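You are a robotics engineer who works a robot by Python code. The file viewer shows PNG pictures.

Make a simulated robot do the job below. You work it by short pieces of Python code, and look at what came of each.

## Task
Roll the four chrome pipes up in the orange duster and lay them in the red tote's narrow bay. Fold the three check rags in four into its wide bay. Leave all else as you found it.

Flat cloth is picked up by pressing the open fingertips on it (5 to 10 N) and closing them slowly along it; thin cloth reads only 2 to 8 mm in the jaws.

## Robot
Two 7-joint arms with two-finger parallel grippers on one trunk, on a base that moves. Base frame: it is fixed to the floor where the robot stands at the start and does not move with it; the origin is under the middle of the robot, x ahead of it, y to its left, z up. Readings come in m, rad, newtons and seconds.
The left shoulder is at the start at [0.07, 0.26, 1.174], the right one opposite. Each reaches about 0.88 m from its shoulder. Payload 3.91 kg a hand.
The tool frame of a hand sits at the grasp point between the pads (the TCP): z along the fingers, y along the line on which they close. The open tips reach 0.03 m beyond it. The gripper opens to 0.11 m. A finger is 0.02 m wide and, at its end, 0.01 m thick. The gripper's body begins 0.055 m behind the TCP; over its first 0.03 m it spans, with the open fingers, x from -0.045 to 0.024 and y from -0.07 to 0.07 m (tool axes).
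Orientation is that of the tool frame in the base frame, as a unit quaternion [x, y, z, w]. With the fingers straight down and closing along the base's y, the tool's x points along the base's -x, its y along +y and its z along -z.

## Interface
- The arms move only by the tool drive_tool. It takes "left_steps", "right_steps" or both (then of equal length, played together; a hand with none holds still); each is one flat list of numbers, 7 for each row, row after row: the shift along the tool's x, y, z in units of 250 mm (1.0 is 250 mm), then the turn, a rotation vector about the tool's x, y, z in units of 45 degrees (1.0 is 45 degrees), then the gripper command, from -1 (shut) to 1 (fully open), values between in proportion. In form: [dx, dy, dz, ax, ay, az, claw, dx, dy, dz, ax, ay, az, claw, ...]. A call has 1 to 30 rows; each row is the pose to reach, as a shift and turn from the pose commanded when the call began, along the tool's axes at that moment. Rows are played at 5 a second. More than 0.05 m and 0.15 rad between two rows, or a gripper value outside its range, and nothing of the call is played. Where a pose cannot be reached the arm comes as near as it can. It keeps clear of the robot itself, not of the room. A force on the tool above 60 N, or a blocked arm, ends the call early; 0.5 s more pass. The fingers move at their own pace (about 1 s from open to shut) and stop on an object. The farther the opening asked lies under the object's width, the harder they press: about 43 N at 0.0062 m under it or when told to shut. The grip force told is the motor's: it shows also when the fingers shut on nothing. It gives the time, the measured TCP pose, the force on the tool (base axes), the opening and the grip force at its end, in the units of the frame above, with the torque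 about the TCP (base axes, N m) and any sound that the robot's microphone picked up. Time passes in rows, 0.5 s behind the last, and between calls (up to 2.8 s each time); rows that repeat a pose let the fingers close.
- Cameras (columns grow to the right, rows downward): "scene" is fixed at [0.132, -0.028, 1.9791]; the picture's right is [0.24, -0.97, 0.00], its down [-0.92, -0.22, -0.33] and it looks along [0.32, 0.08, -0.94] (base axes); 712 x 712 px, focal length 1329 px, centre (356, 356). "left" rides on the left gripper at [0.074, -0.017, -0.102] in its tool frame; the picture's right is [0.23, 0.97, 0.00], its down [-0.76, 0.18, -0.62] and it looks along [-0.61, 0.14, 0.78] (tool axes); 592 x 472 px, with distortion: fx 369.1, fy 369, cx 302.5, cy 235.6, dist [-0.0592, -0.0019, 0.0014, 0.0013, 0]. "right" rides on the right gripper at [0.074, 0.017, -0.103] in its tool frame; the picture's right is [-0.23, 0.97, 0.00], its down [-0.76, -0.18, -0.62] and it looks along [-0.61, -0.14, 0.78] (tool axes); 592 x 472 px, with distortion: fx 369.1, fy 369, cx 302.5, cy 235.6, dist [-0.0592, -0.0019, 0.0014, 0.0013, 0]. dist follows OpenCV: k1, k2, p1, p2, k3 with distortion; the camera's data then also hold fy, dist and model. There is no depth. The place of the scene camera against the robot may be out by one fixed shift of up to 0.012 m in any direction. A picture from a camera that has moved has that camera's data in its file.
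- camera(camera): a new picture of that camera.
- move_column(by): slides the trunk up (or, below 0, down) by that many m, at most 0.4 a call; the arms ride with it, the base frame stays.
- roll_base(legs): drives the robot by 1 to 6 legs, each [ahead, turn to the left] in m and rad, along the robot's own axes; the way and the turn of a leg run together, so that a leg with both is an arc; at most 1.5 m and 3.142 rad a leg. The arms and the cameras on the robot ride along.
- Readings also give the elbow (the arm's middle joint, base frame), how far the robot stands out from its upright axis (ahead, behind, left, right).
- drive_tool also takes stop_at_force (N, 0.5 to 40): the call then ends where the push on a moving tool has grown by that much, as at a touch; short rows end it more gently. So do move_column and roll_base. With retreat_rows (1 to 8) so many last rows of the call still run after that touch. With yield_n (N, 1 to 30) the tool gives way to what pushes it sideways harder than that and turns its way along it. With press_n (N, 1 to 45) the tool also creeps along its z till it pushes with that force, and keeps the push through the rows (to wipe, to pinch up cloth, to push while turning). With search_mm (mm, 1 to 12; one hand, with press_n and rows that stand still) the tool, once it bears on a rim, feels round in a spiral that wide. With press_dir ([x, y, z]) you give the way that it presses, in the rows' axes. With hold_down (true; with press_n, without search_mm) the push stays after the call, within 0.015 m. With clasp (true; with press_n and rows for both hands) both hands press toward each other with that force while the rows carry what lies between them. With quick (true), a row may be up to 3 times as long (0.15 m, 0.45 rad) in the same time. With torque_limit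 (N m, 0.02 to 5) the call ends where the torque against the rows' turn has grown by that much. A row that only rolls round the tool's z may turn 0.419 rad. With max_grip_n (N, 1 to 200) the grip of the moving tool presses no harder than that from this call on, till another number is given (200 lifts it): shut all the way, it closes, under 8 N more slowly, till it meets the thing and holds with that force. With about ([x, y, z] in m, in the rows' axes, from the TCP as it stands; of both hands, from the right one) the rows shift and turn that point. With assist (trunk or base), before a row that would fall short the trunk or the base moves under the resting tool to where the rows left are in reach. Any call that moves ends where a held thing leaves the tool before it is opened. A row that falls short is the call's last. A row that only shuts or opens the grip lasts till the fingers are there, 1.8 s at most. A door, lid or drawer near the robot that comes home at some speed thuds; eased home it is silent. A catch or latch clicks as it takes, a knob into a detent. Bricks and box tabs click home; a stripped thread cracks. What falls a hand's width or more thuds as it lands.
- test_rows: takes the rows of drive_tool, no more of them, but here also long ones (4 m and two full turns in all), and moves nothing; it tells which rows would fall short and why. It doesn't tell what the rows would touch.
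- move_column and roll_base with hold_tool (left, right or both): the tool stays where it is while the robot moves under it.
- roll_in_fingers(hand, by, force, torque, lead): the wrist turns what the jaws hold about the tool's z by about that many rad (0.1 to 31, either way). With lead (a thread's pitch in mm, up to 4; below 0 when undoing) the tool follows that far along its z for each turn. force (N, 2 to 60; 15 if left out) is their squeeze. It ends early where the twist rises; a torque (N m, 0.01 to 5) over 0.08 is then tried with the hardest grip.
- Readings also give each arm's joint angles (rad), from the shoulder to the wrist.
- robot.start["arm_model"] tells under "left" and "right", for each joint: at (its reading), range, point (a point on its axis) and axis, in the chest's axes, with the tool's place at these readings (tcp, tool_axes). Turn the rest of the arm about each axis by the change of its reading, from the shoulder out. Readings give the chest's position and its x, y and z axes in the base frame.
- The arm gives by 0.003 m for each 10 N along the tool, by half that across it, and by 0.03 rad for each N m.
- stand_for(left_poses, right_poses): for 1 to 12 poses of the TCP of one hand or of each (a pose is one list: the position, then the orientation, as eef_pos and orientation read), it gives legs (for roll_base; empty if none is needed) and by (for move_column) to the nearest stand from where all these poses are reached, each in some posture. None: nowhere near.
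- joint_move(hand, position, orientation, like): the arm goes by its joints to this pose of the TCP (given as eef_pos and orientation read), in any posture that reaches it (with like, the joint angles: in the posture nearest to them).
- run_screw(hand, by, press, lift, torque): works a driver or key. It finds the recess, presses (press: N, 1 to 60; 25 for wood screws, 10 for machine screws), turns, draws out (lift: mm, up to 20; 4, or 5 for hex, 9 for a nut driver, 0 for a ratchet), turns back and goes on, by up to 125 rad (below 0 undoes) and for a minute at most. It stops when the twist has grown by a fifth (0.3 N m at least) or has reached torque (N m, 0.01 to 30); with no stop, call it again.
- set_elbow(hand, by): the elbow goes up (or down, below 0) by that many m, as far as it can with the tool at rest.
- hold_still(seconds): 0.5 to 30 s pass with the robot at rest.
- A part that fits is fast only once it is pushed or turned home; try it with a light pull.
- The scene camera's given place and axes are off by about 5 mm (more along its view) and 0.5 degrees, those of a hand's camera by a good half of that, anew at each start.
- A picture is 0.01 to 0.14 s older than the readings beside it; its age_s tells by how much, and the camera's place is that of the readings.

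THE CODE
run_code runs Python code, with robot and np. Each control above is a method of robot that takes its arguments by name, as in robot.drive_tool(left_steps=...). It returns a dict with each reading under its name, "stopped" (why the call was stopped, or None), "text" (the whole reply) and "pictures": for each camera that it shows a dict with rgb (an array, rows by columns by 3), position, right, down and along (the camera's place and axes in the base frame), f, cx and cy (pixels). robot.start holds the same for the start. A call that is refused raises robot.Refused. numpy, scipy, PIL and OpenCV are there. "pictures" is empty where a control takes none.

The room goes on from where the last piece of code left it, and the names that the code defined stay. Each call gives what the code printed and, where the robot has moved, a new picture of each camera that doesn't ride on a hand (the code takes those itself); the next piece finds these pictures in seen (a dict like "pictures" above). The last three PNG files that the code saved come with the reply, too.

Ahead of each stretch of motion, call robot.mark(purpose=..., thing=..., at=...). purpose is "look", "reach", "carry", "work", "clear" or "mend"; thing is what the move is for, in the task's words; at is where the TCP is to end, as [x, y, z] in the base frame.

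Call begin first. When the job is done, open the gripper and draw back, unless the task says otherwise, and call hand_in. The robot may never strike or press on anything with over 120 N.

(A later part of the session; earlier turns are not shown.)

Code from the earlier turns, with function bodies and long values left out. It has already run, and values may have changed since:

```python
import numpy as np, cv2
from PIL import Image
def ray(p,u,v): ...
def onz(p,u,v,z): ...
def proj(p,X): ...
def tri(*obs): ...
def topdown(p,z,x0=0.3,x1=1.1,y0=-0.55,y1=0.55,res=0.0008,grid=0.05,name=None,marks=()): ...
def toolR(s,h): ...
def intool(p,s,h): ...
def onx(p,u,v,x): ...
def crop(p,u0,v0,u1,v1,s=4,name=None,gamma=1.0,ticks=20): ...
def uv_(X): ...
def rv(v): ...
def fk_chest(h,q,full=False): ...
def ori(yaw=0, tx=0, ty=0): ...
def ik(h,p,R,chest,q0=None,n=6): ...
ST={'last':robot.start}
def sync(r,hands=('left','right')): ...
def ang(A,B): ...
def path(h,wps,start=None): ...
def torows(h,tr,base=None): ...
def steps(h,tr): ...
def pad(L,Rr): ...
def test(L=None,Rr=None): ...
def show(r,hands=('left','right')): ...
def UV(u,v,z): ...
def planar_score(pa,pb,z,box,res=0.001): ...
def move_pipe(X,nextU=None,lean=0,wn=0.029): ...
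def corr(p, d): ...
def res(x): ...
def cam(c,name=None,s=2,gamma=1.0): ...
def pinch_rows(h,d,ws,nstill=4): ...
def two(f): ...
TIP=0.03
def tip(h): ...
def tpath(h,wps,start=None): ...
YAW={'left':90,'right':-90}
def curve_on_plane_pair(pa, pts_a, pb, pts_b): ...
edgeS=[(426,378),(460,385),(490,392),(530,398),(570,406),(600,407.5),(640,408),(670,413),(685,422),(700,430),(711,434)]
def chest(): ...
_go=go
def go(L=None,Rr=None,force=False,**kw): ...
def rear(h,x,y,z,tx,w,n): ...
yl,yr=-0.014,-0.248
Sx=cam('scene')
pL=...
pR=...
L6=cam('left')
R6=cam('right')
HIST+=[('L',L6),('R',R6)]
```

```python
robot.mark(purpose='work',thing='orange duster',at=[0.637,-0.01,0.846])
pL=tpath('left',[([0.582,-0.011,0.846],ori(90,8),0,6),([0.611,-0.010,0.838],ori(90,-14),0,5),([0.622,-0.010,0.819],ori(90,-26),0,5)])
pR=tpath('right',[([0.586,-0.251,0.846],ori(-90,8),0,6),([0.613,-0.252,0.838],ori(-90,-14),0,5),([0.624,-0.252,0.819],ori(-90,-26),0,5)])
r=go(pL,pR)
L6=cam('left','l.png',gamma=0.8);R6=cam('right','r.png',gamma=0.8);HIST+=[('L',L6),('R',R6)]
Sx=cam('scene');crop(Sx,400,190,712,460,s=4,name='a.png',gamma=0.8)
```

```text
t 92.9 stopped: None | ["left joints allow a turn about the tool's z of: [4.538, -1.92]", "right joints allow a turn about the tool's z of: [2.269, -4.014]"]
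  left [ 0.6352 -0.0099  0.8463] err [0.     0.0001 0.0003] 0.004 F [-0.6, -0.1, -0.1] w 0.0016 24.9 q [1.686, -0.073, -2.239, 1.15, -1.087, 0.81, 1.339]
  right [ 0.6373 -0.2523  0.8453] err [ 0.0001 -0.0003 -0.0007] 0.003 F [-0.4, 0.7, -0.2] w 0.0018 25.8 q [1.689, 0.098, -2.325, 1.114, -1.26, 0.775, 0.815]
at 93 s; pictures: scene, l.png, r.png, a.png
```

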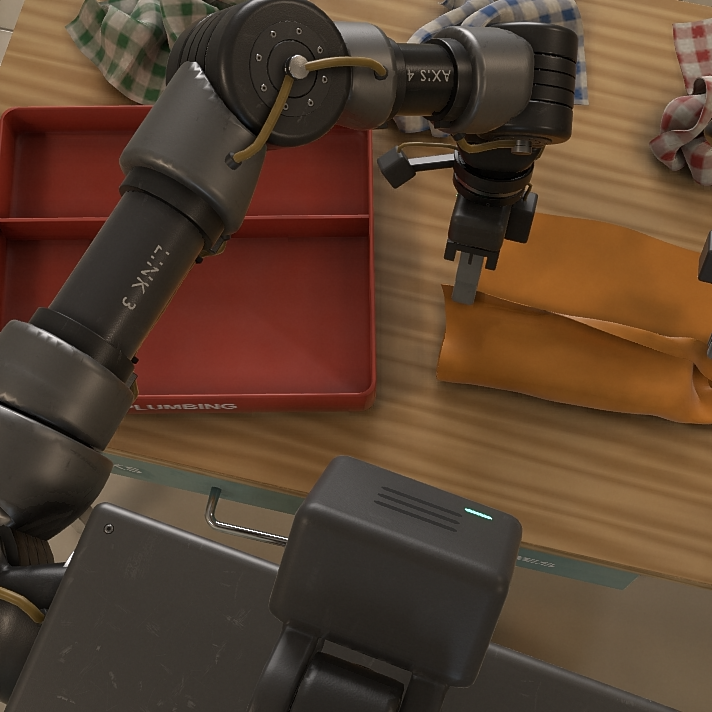

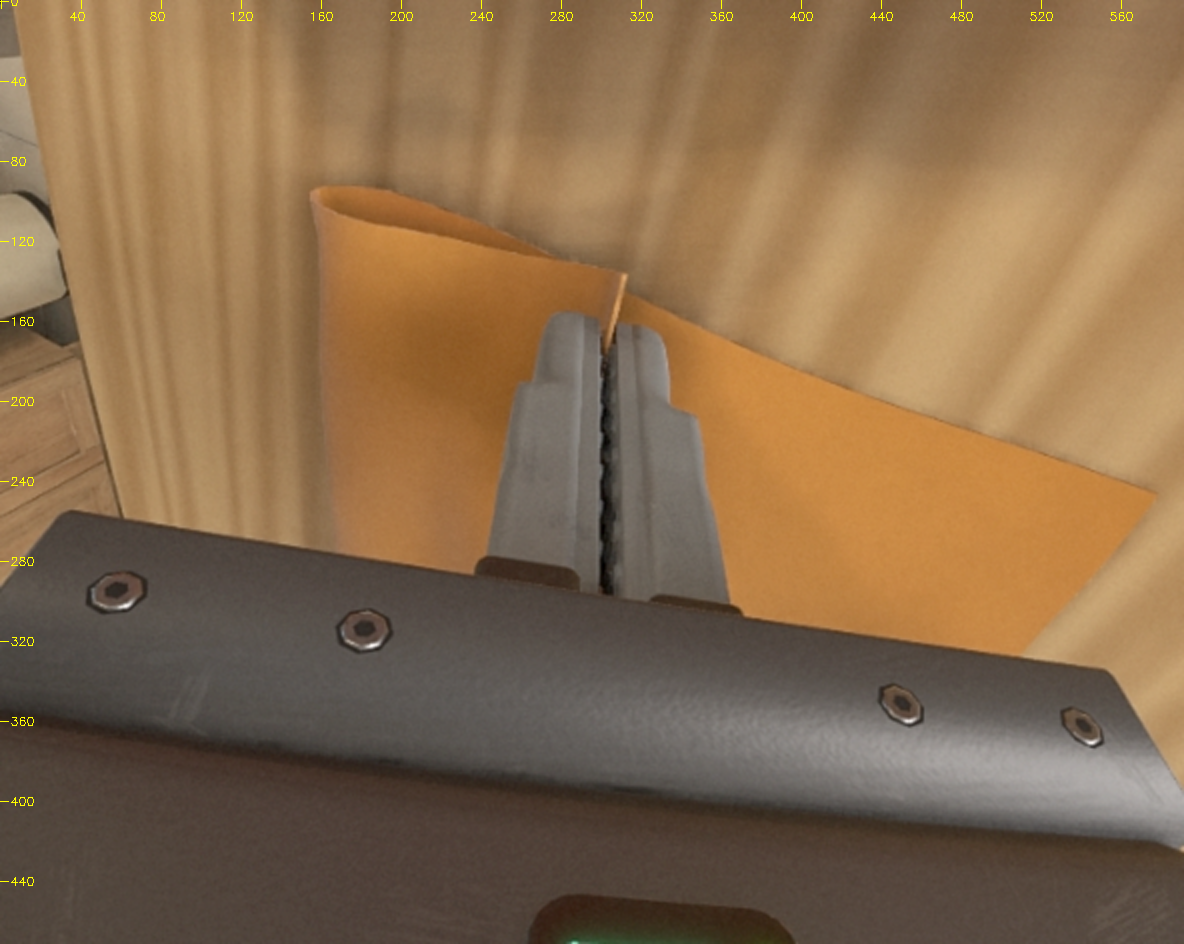

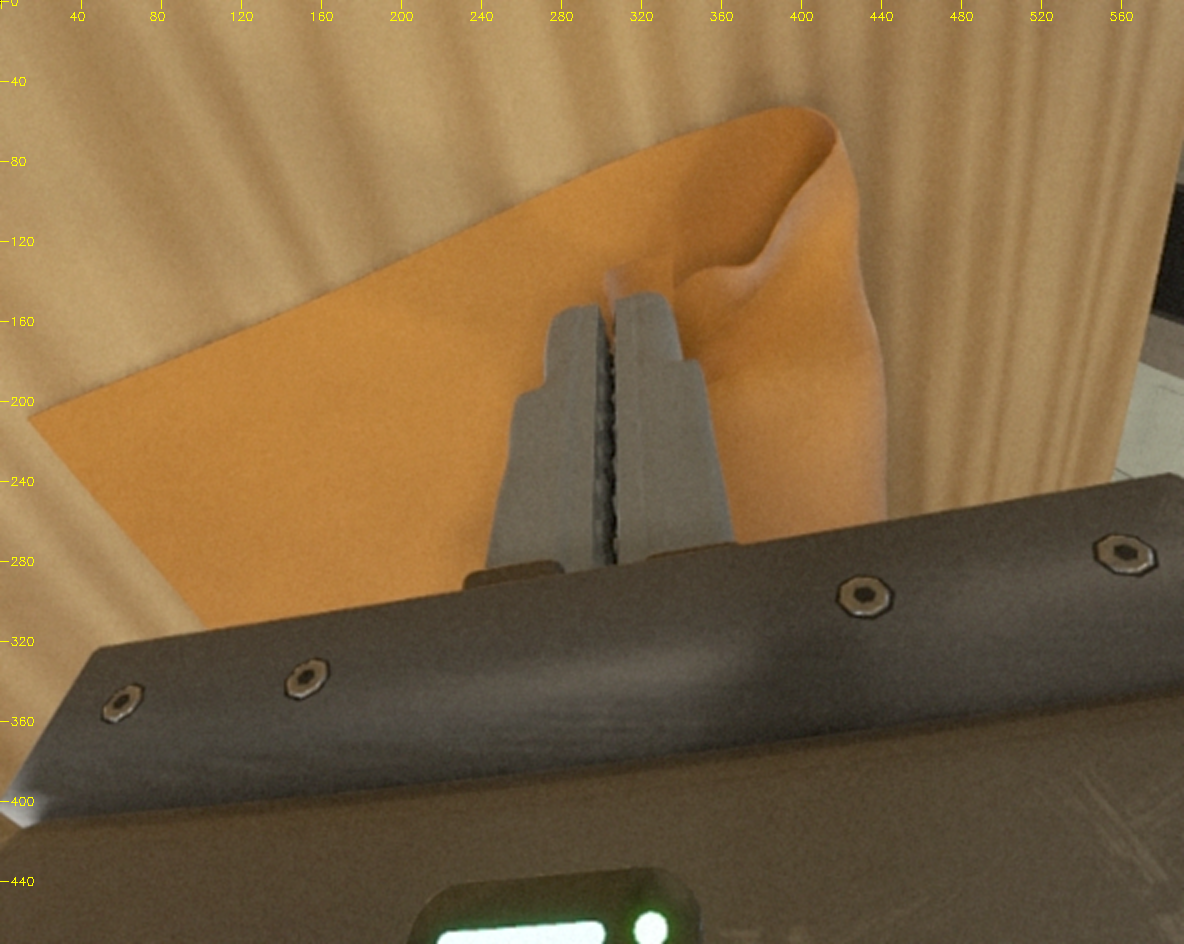

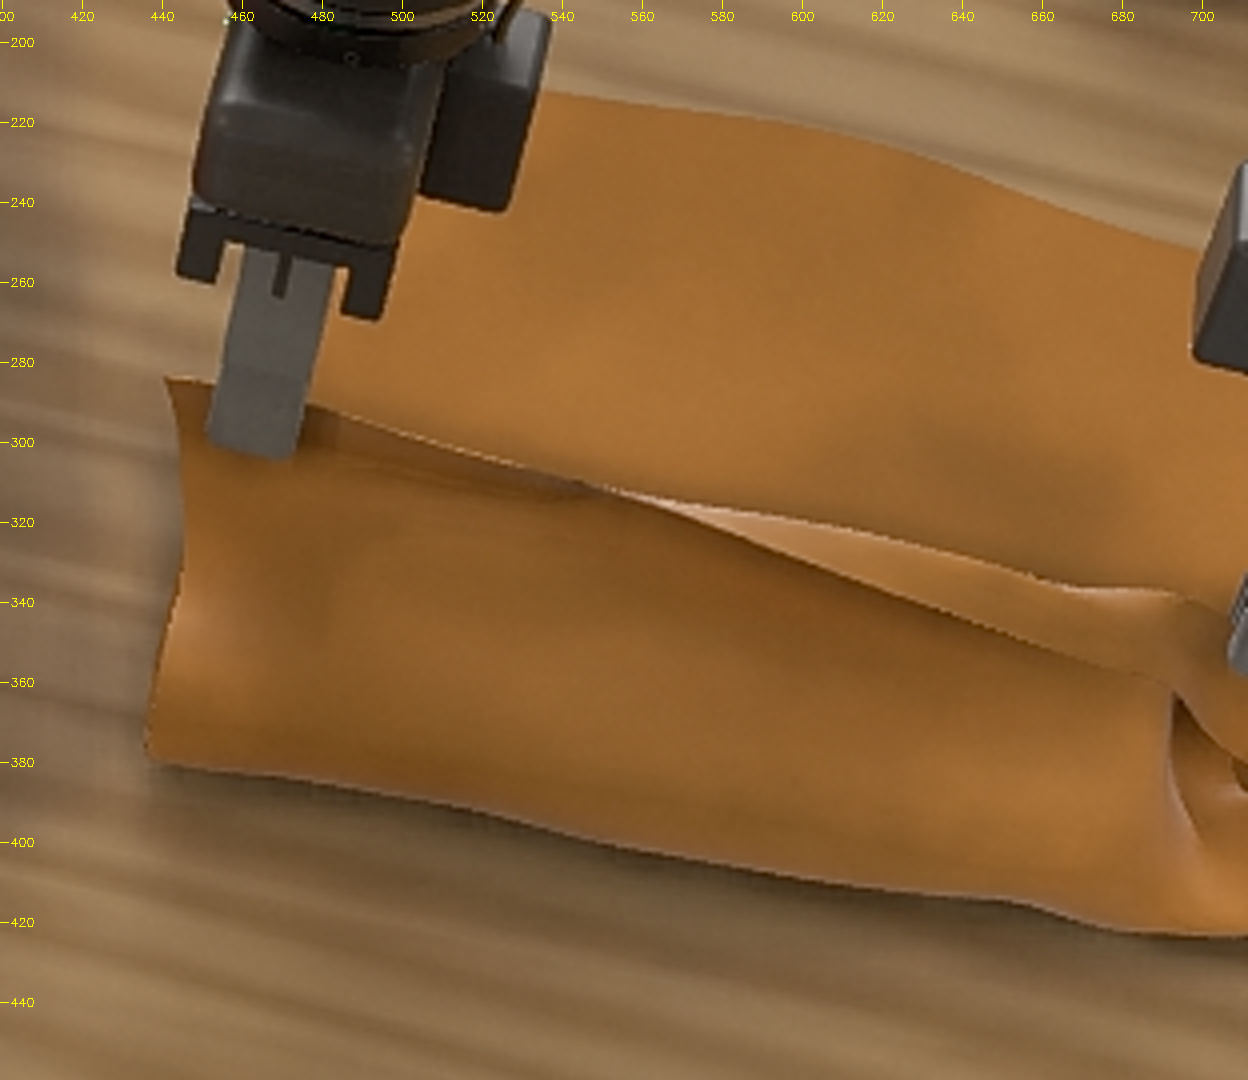

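```python
robot.mark(purpose='work',thing='orange duster',at=[0.643,-0.01,0.834])
pL=tpath('left',[([0.640,-0.009,0.8165],ori(90,-24),0,5),([0.641,-0.008,0.808],ori(90,-22),0,3),([0.630,-0.008,0.8065],ori(90,-22),0,4)])
pR=tpath('right',[([0.648,-0.253,0.8165],ori(-90,-24),0,5),([0.651,-0.254,0.808],ori(-90,-22),0,3),([0.640,-0.254,0.8065],ori(-90,-22),0,4)])
r=go(pL,pR)
L6=cam('left','l.png',gamma=0.8);R6=cam('right','r.png',gamma=0.8);HIST+=[('L',L6),('R',R6)]
Sx=cam('scene')
def enh(im,k=4,sig=20):
    g=im.astype(float);m=cv2.GaussianBlur(g,(0,0),sig);return np.clip(m+(g-m)*k*0.5+10,0,255).astype(np.uint8)
Image.fromarray(enh(topdown(Sx,0.812,x0=0.50,x1=0.78,y0=-0.28,y1=0.05,res=0.0003,grid=0.02),3)).save('a.png')
```

```text
t 95.8 stopped: None | ["left joints allow a turn about the tool's z of: [4.538, -1.745]", "right joints allow a turn about the tool's z of: [2.269, -4.014]"]
  left [ 0.6415 -0.0082  0.8352] err [ 0.0003 -0.0002  0.0009] 0.002 F [0.2, -3.0, 0.7] w 0.0016 25.1 q [1.674, -0.052, -2.217, 1.183, -1.07, 0.705, 1.367]
  right [ 0.6528 -0.2532  0.8357] err [0.0016 0.0008 0.0014] 0.009 F [1.2, 3.0, 4.2] w 0.0018 25.6 q [1.672, 0.11, -2.302, 1.093, -1.223, 0.709, 0.824]
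at 96 s; pictures: scene, l.png, r.png, a.png
```

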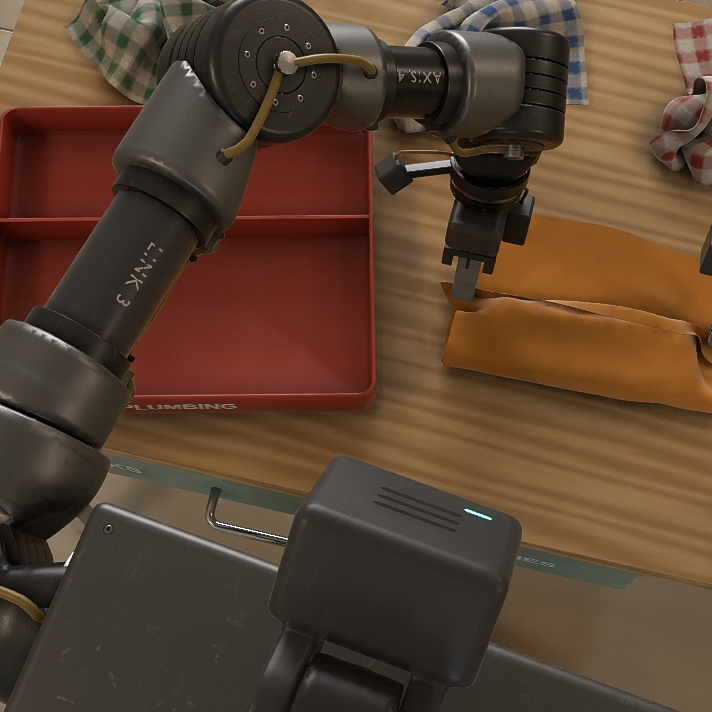

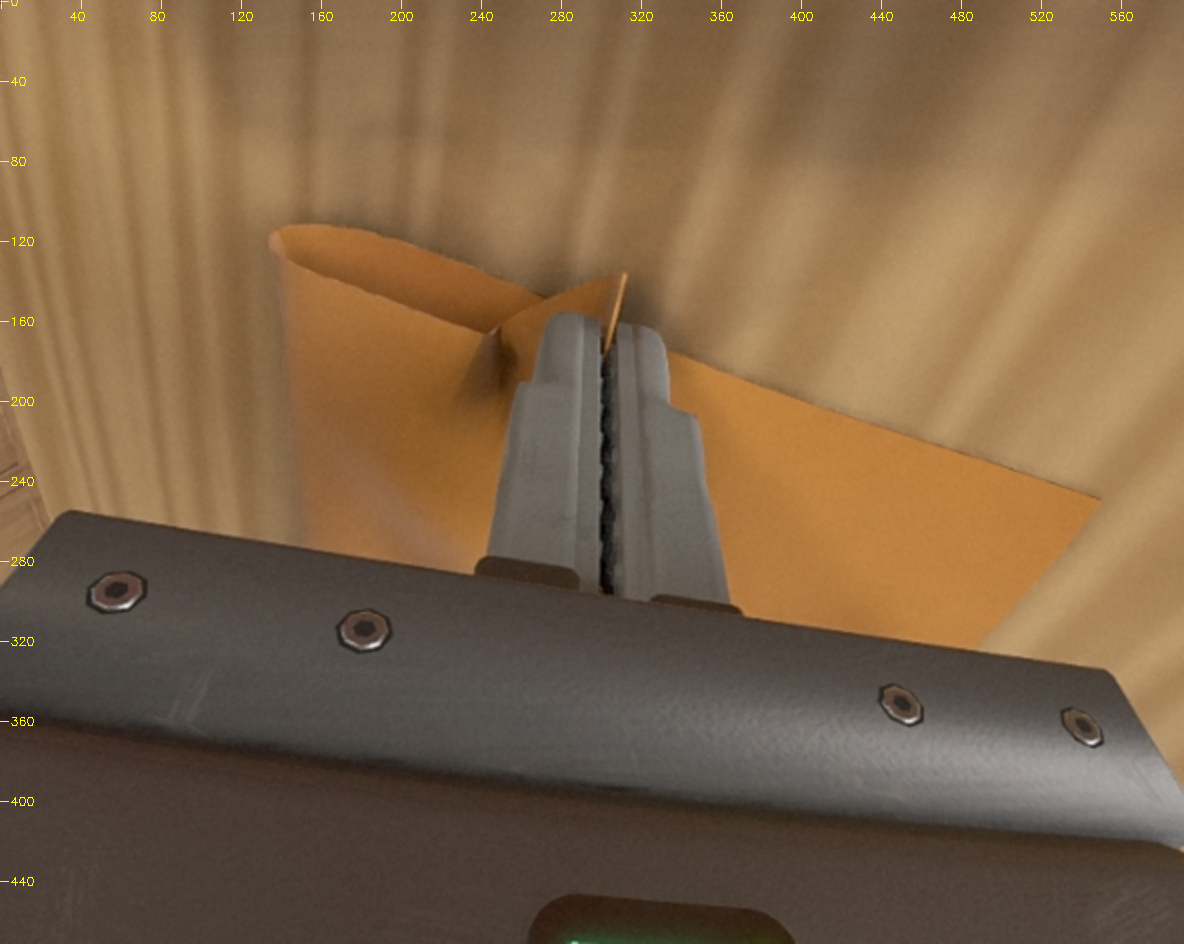

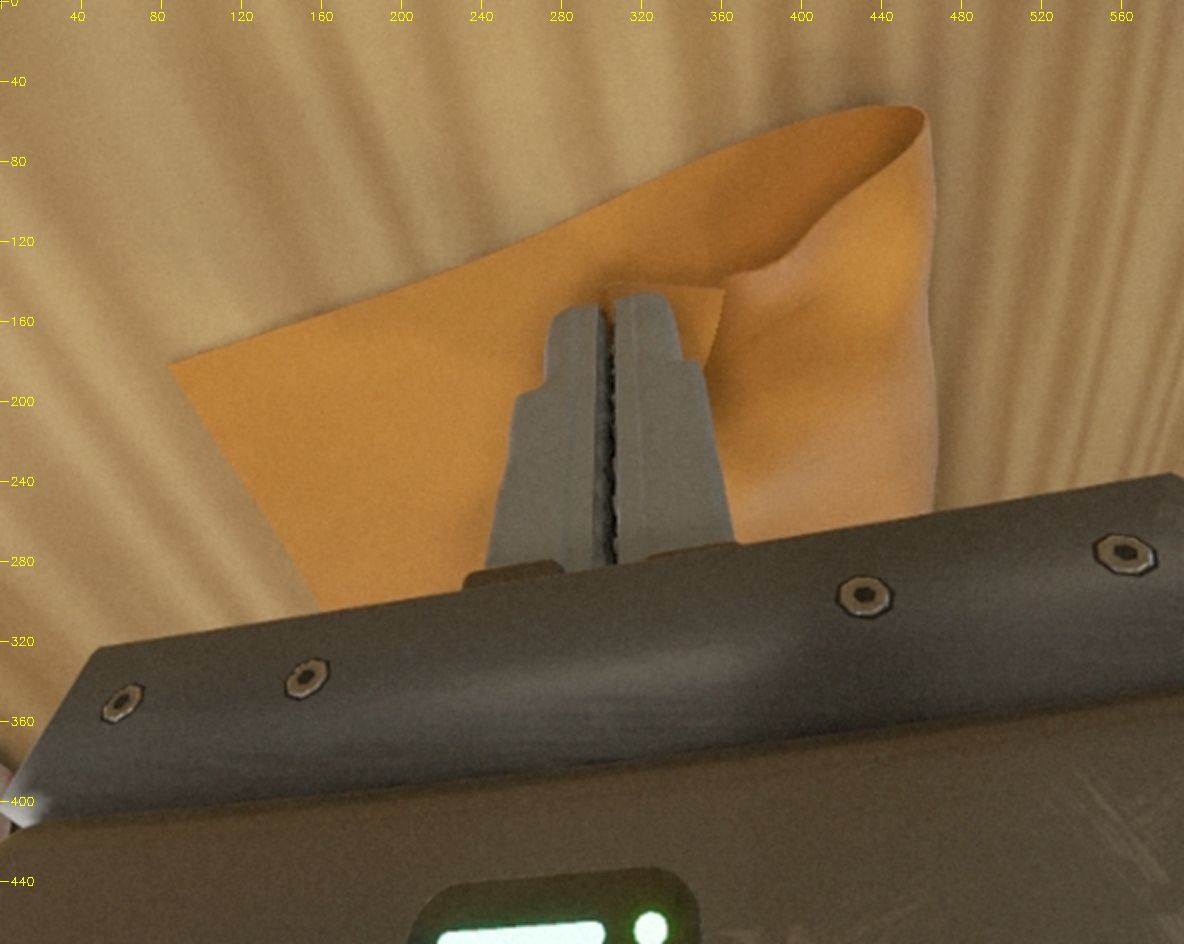

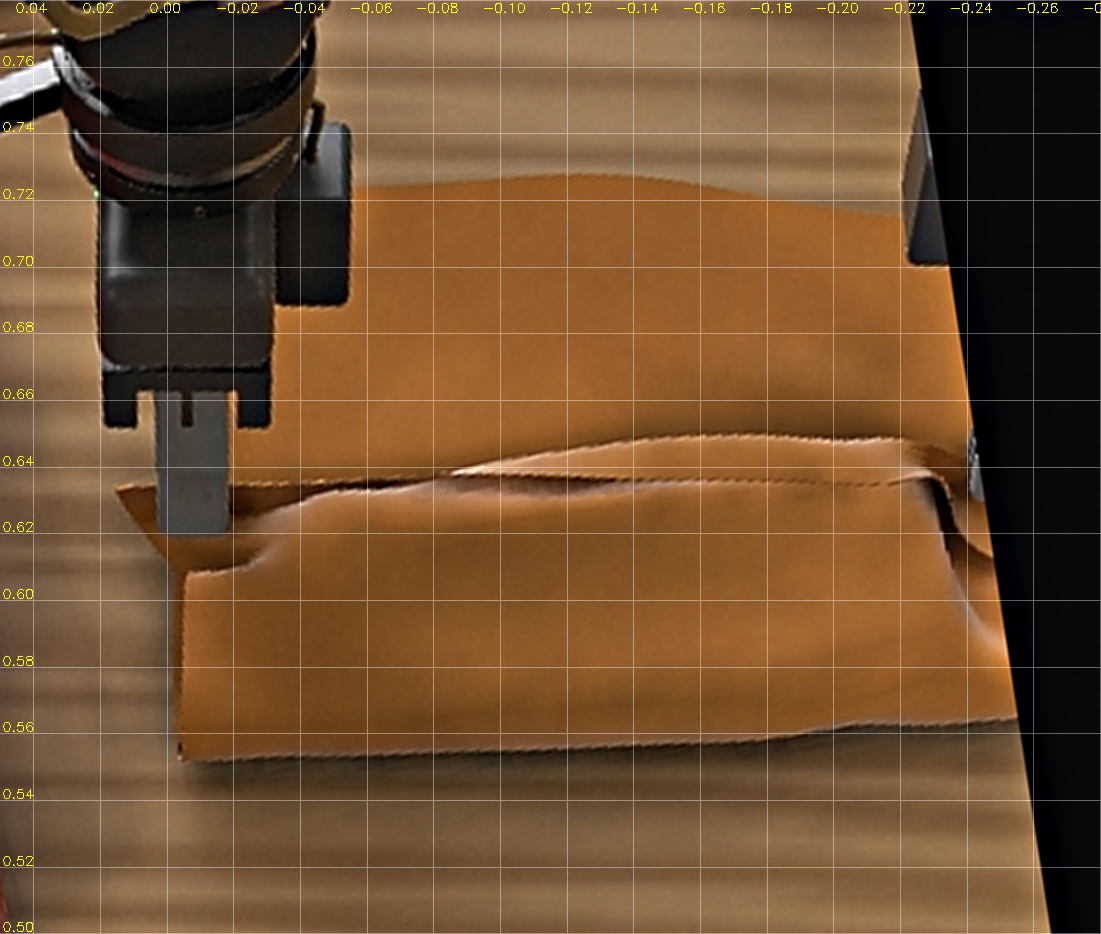

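```python
robot.mark(purpose='work',thing='orange duster',at=[0.58,-0.01,0.835])
pL=tpath('left',[([0.570,-0.009,0.8067],ori(90,-22),0,10)])
pR=tpath('right',[([0.576,-0.253,0.8075],ori(-90,-22),0,10)])
r=go(pL,pR)
L6=cam('left','l.png',gamma=0.8);R6=cam('right','r.png',gamma=0.8);HIST+=[('L',L6),('R',R6)]
Sx=cam('scene')
Image.fromarray(enh(topdown(Sx,0.812,x0=0.45,x1=0.73,y0=-0.28,y1=0.05,res=0.0003,grid=0.02),3)).save('a.png')
```

```text
t 98.2 stopped: None | ["left joints allow a turn about the tool's z of: [4.712, -1.571]", "right joints allow a turn about the tool's z of: [1.92, -4.189]"]
  left [ 0.5818 -0.0094  0.8356] err [ 0.0006 -0.0004  0.0011] 0.005 F [0.7, -3.1, 1.2] w 0.0016 24.8 q [1.682, 0.035, -2.11, 1.492, -1.04, 0.532, 1.576]
  right [ 0.5883 -0.2524  0.8362] err [0.0011 0.0006 0.0009] 0.008 F [0.7, 2.4, 2.2] w 0.0018 26.1 q [1.703, 0.279, -2.178, 1.499, -1.189, 0.511, 1.063]
at 98 s; pictures: scene, l.png, r.png, a.png
```

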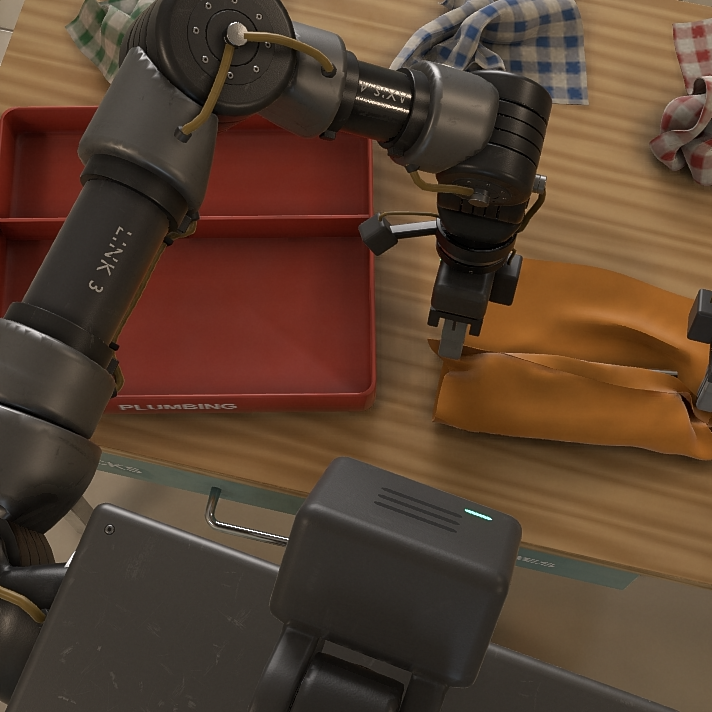

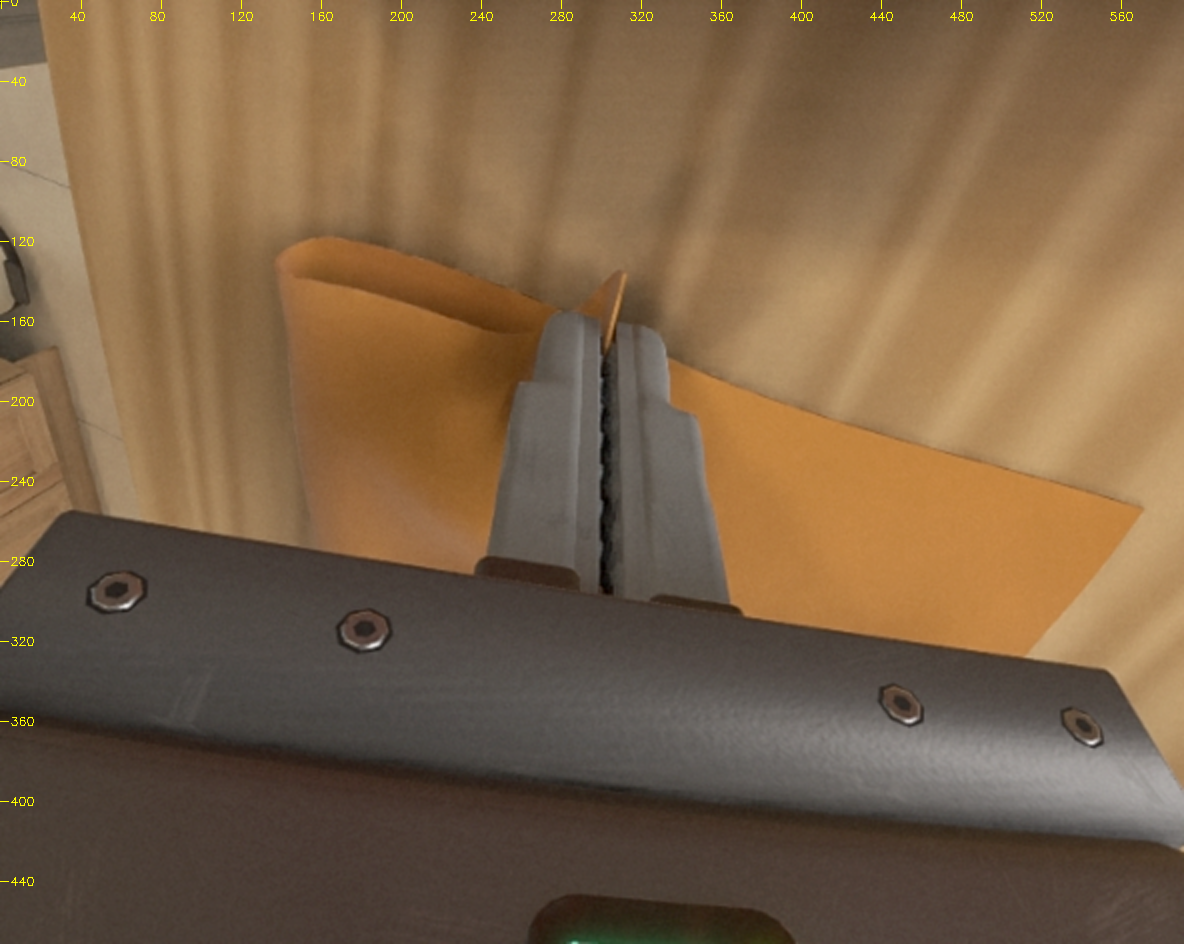

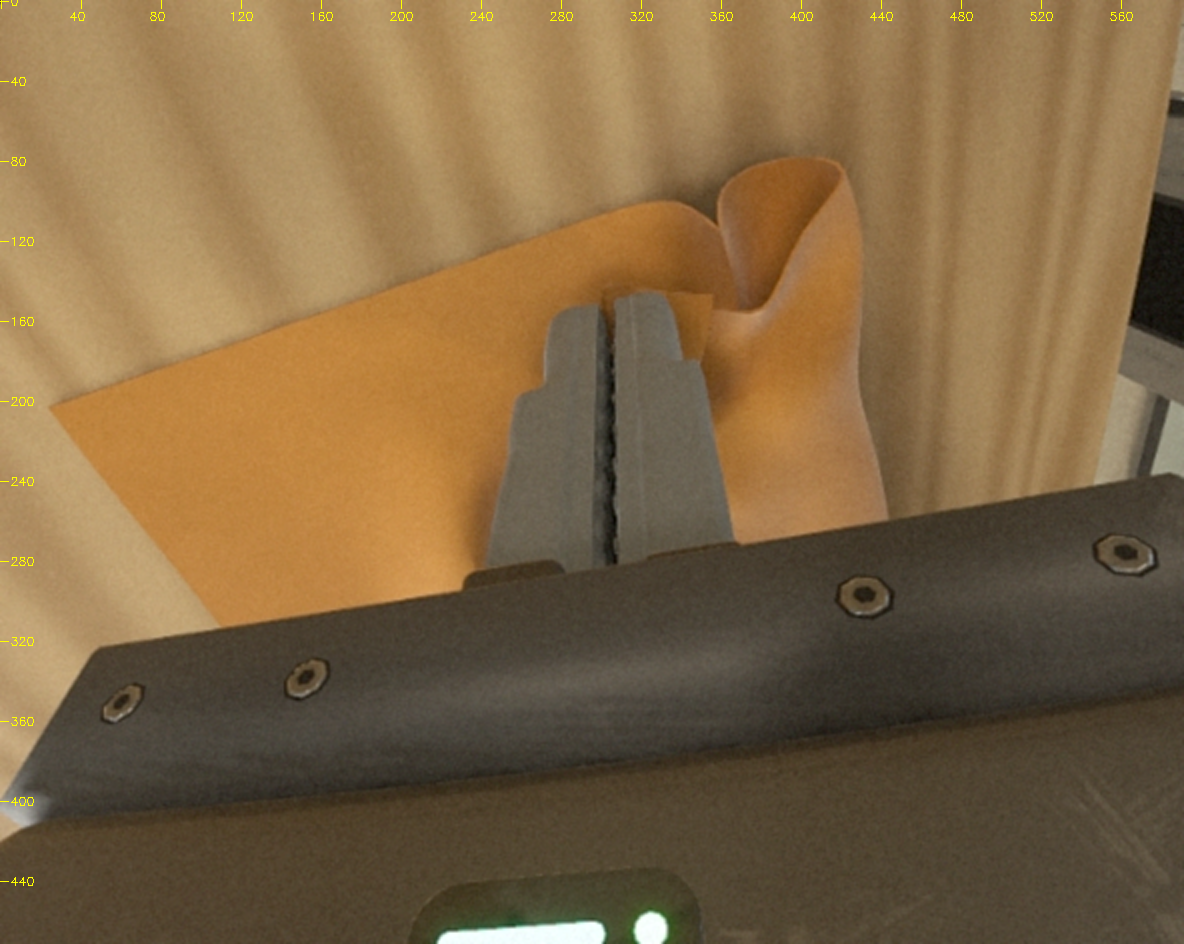

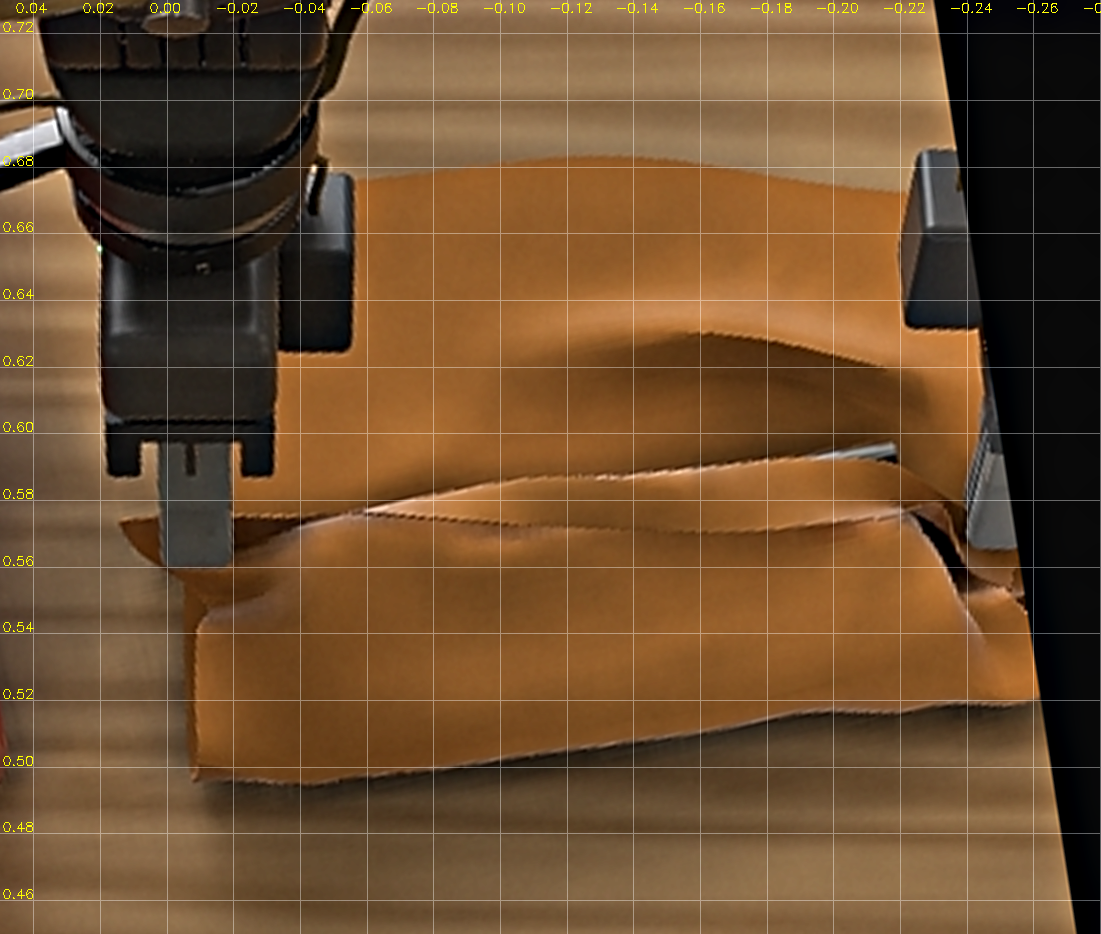

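```python
robot.mark(purpose='mend',thing='orange duster',at=[0.617,-0.252,0.836])
pL=tpath('left',[([0.585,-0.010,0.812],ori(90,-22),0,8),([0.586,-0.009,0.8075],ori(90,-22),0,4),([0.580,-0.009,0.807],ori(90,-22),0,3)])
pR=tpath('right',[([0.590,-0.250,0.819],ori(-90,-22),0,4),([0.614,-0.250,0.818],ori(-90,-22),0,4),([0.616,-0.253,0.8095],ori(-90,-22),0,4),([0.608,-0.253,0.8085],ori(-90,-22),0,3)])
r=go(pL,pR)
L6=cam('left','l.png',gamma=0.8);R6=cam('right','r.png',gamma=0.8);HIST+=[('L',L6),('R',R6)]
Sx=cam('scene')
Image.fromarray(enh(topdown(Sx,0.812,x0=0.45,x1=0.73,y0=-0.28,y1=0.05,res=0.0003,grid=0.02),3)).save('a.png')
```

```text
t 101.7 stopped: None | ["left joints allow a turn about the tool's z of: [4.712, -1.571]", "right joints allow a turn about the tool's z of: [2.094, -4.189]"]
  left [ 0.5917 -0.0095  0.835 ] err [ 0.0005 -0.0005  0.0002] 0.002 F [0.0, -2.8, 0.6] w 0.0016 25.2 q [1.681, 0.023, -2.122, 1.443, -1.049, 0.559, 1.539]
  right [ 0.6203 -0.2522  0.8365] err [0.0011 0.0008 0.0002] 0.005 F [0.1, 2.6, 1.9] w 0.0018 26.0 q [1.695, 0.204, -2.22, 1.314, -1.211, 0.595, 0.949]
at 102 s; pictures: scene, l.png, r.png, a.png
```

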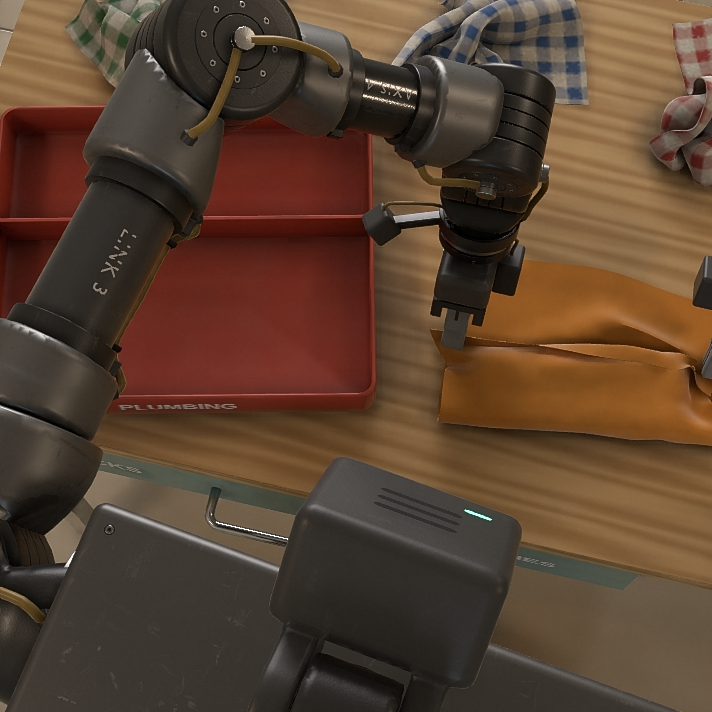

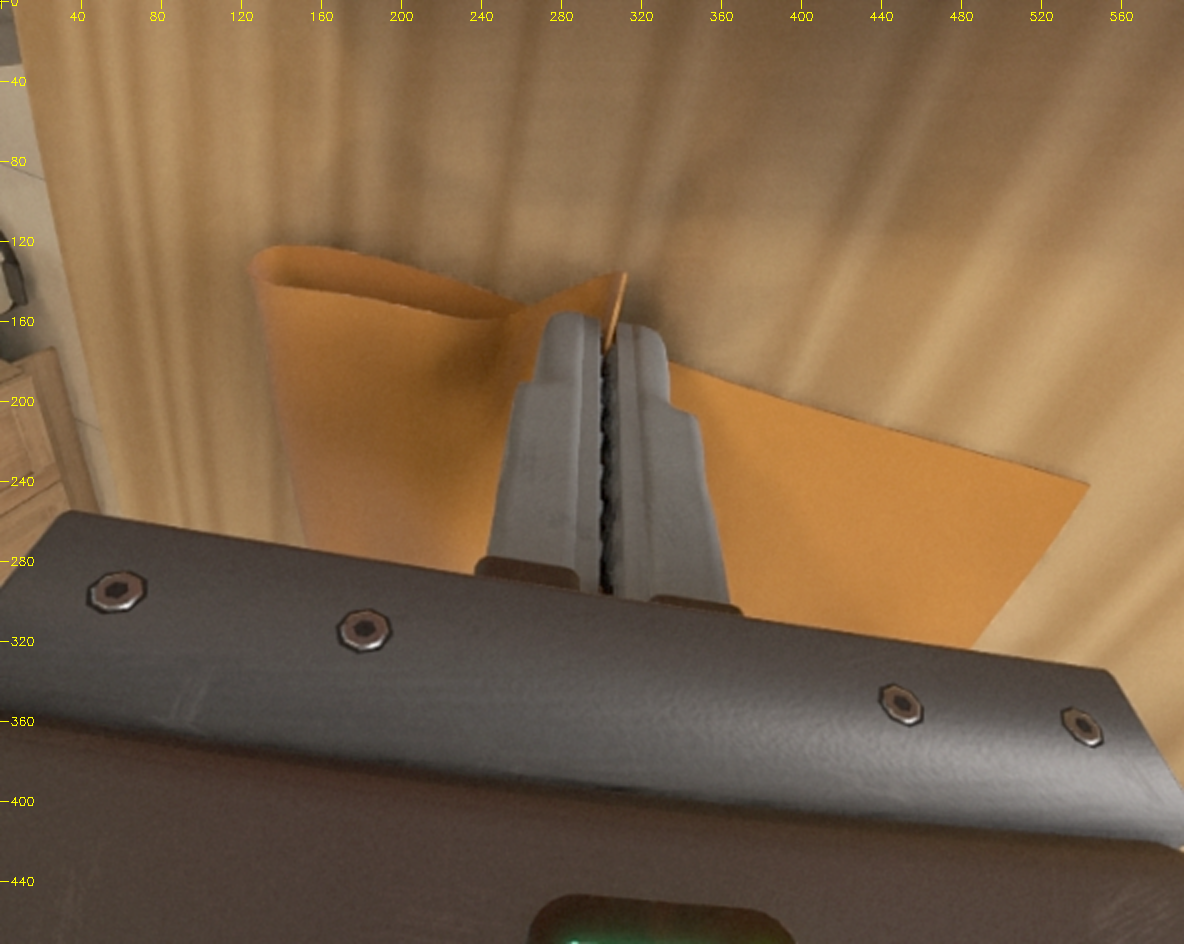

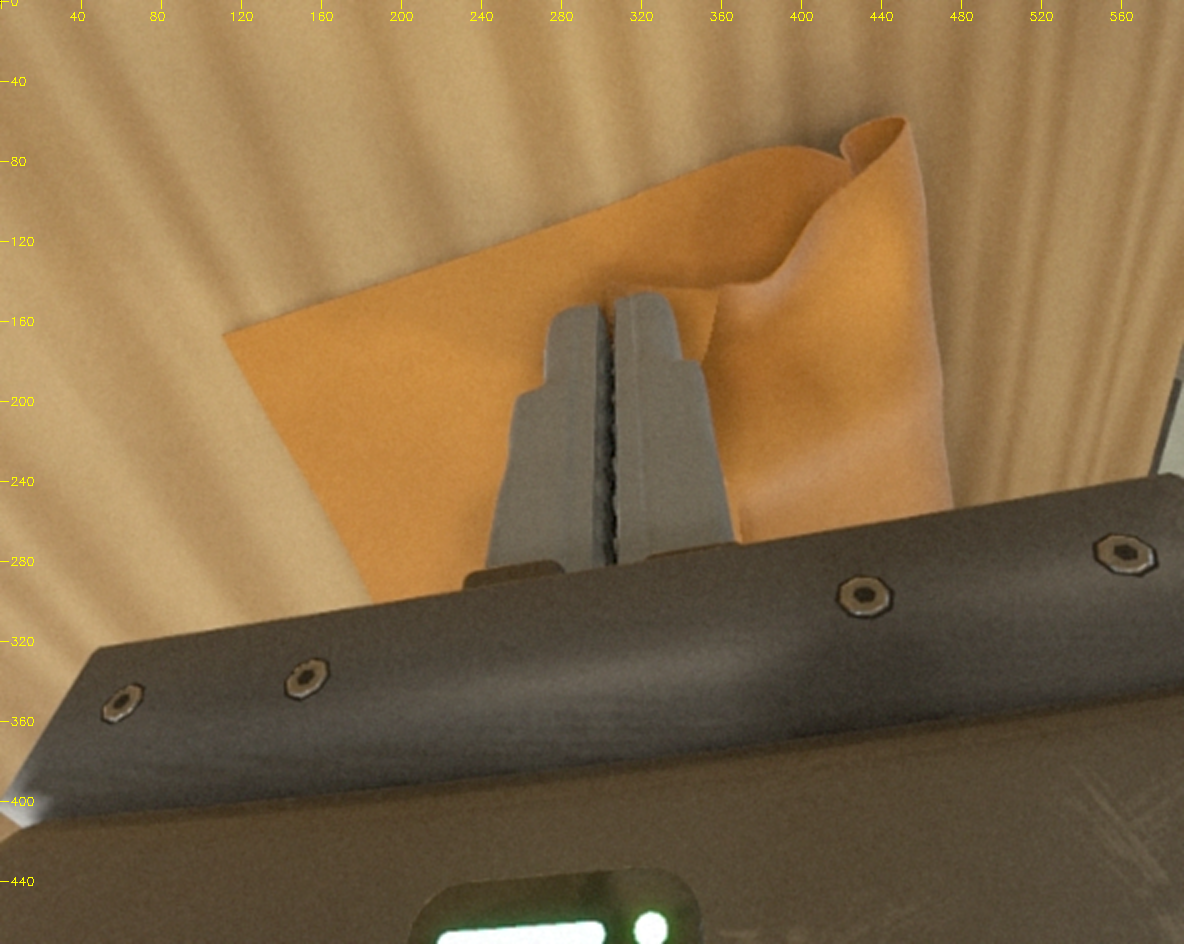

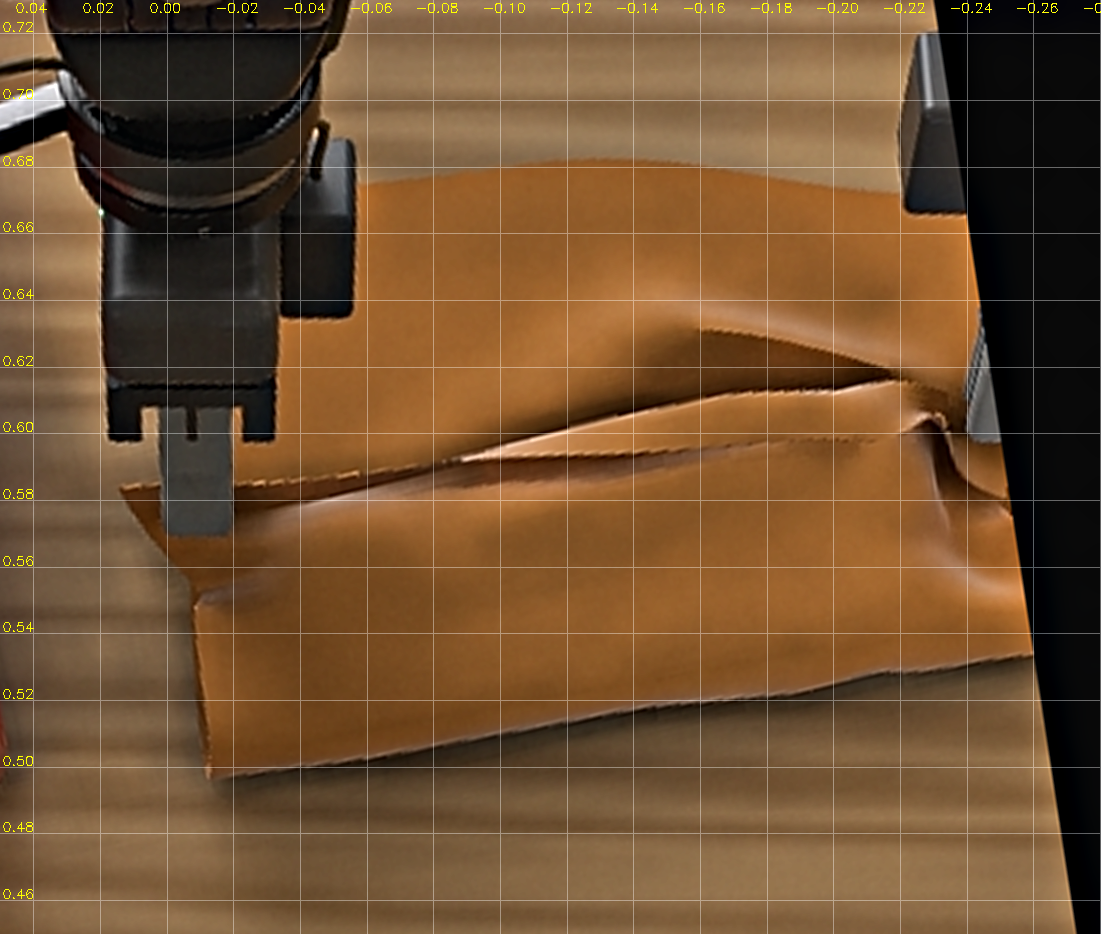

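```python
robot.mark(purpose='reach',thing='orange duster',at=[0.512,-0.06,0.855])
pL=tpath('left',[([0.581,-0.012,0.809],ori(90,-20),0.014,3),([0.588,-0.014,0.842],ori(92,-12),0.014,4),([0.53,-0.05,0.845],ori(98,0),0.0,5),([0.512,-0.06,0.8255],ori(98,0),0.0,4)])
pR=tpath('right',[([0.609,-0.250,0.810],ori(-90,-20),0.014,3),([0.616,-0.248,0.843],ori(-88,-12),0.014,4),([0.553,-0.215,0.845],ori(-82,0),0.0,5),([0.535,-0.207,0.8255],ori(-82,0),0.0,4)])
r=go(pL,pR)
L6=cam('left','l.png',gamma=0.8);R6=cam('right','r.png',gamma=0.8);HIST+=[('L',L6),('R',R6)]
Sx=cam('scene')
Image.fromarray(enh(topdown(Sx,0.812,x0=0.45,x1=0.73,y0=-0.28,y1=0.05,res=0.0003,grid=0.02),3)).save('a.png')
```

```text
t 105.4 stopped: None | ["left joints allow a turn about the tool's z of: [5.061, -0.873]", "right joints allow a turn about the tool's z of: [1.571, -4.363]"]
  left [ 0.512  -0.0599  0.8553] err [ 0.      0.0001 -0.0002] 0.002 F [-0.4, -0.2, -0.3] w 0.0 19.7 q [1.744, -0.101, -1.99, 1.892, -1.105, 0.031, 2.208]
  right [ 0.5355 -0.2073  0.8553] err [ 0.0005 -0.0003 -0.0002] 0.005 F [-0.2, 0.2, -0.2] w 0.0 3.9 q [1.759, 0.354, -2.07, 2.073, -1.103, -0.04, 1.421]
at 105 s; pictures: scene, l.png, r.png, a.png
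```

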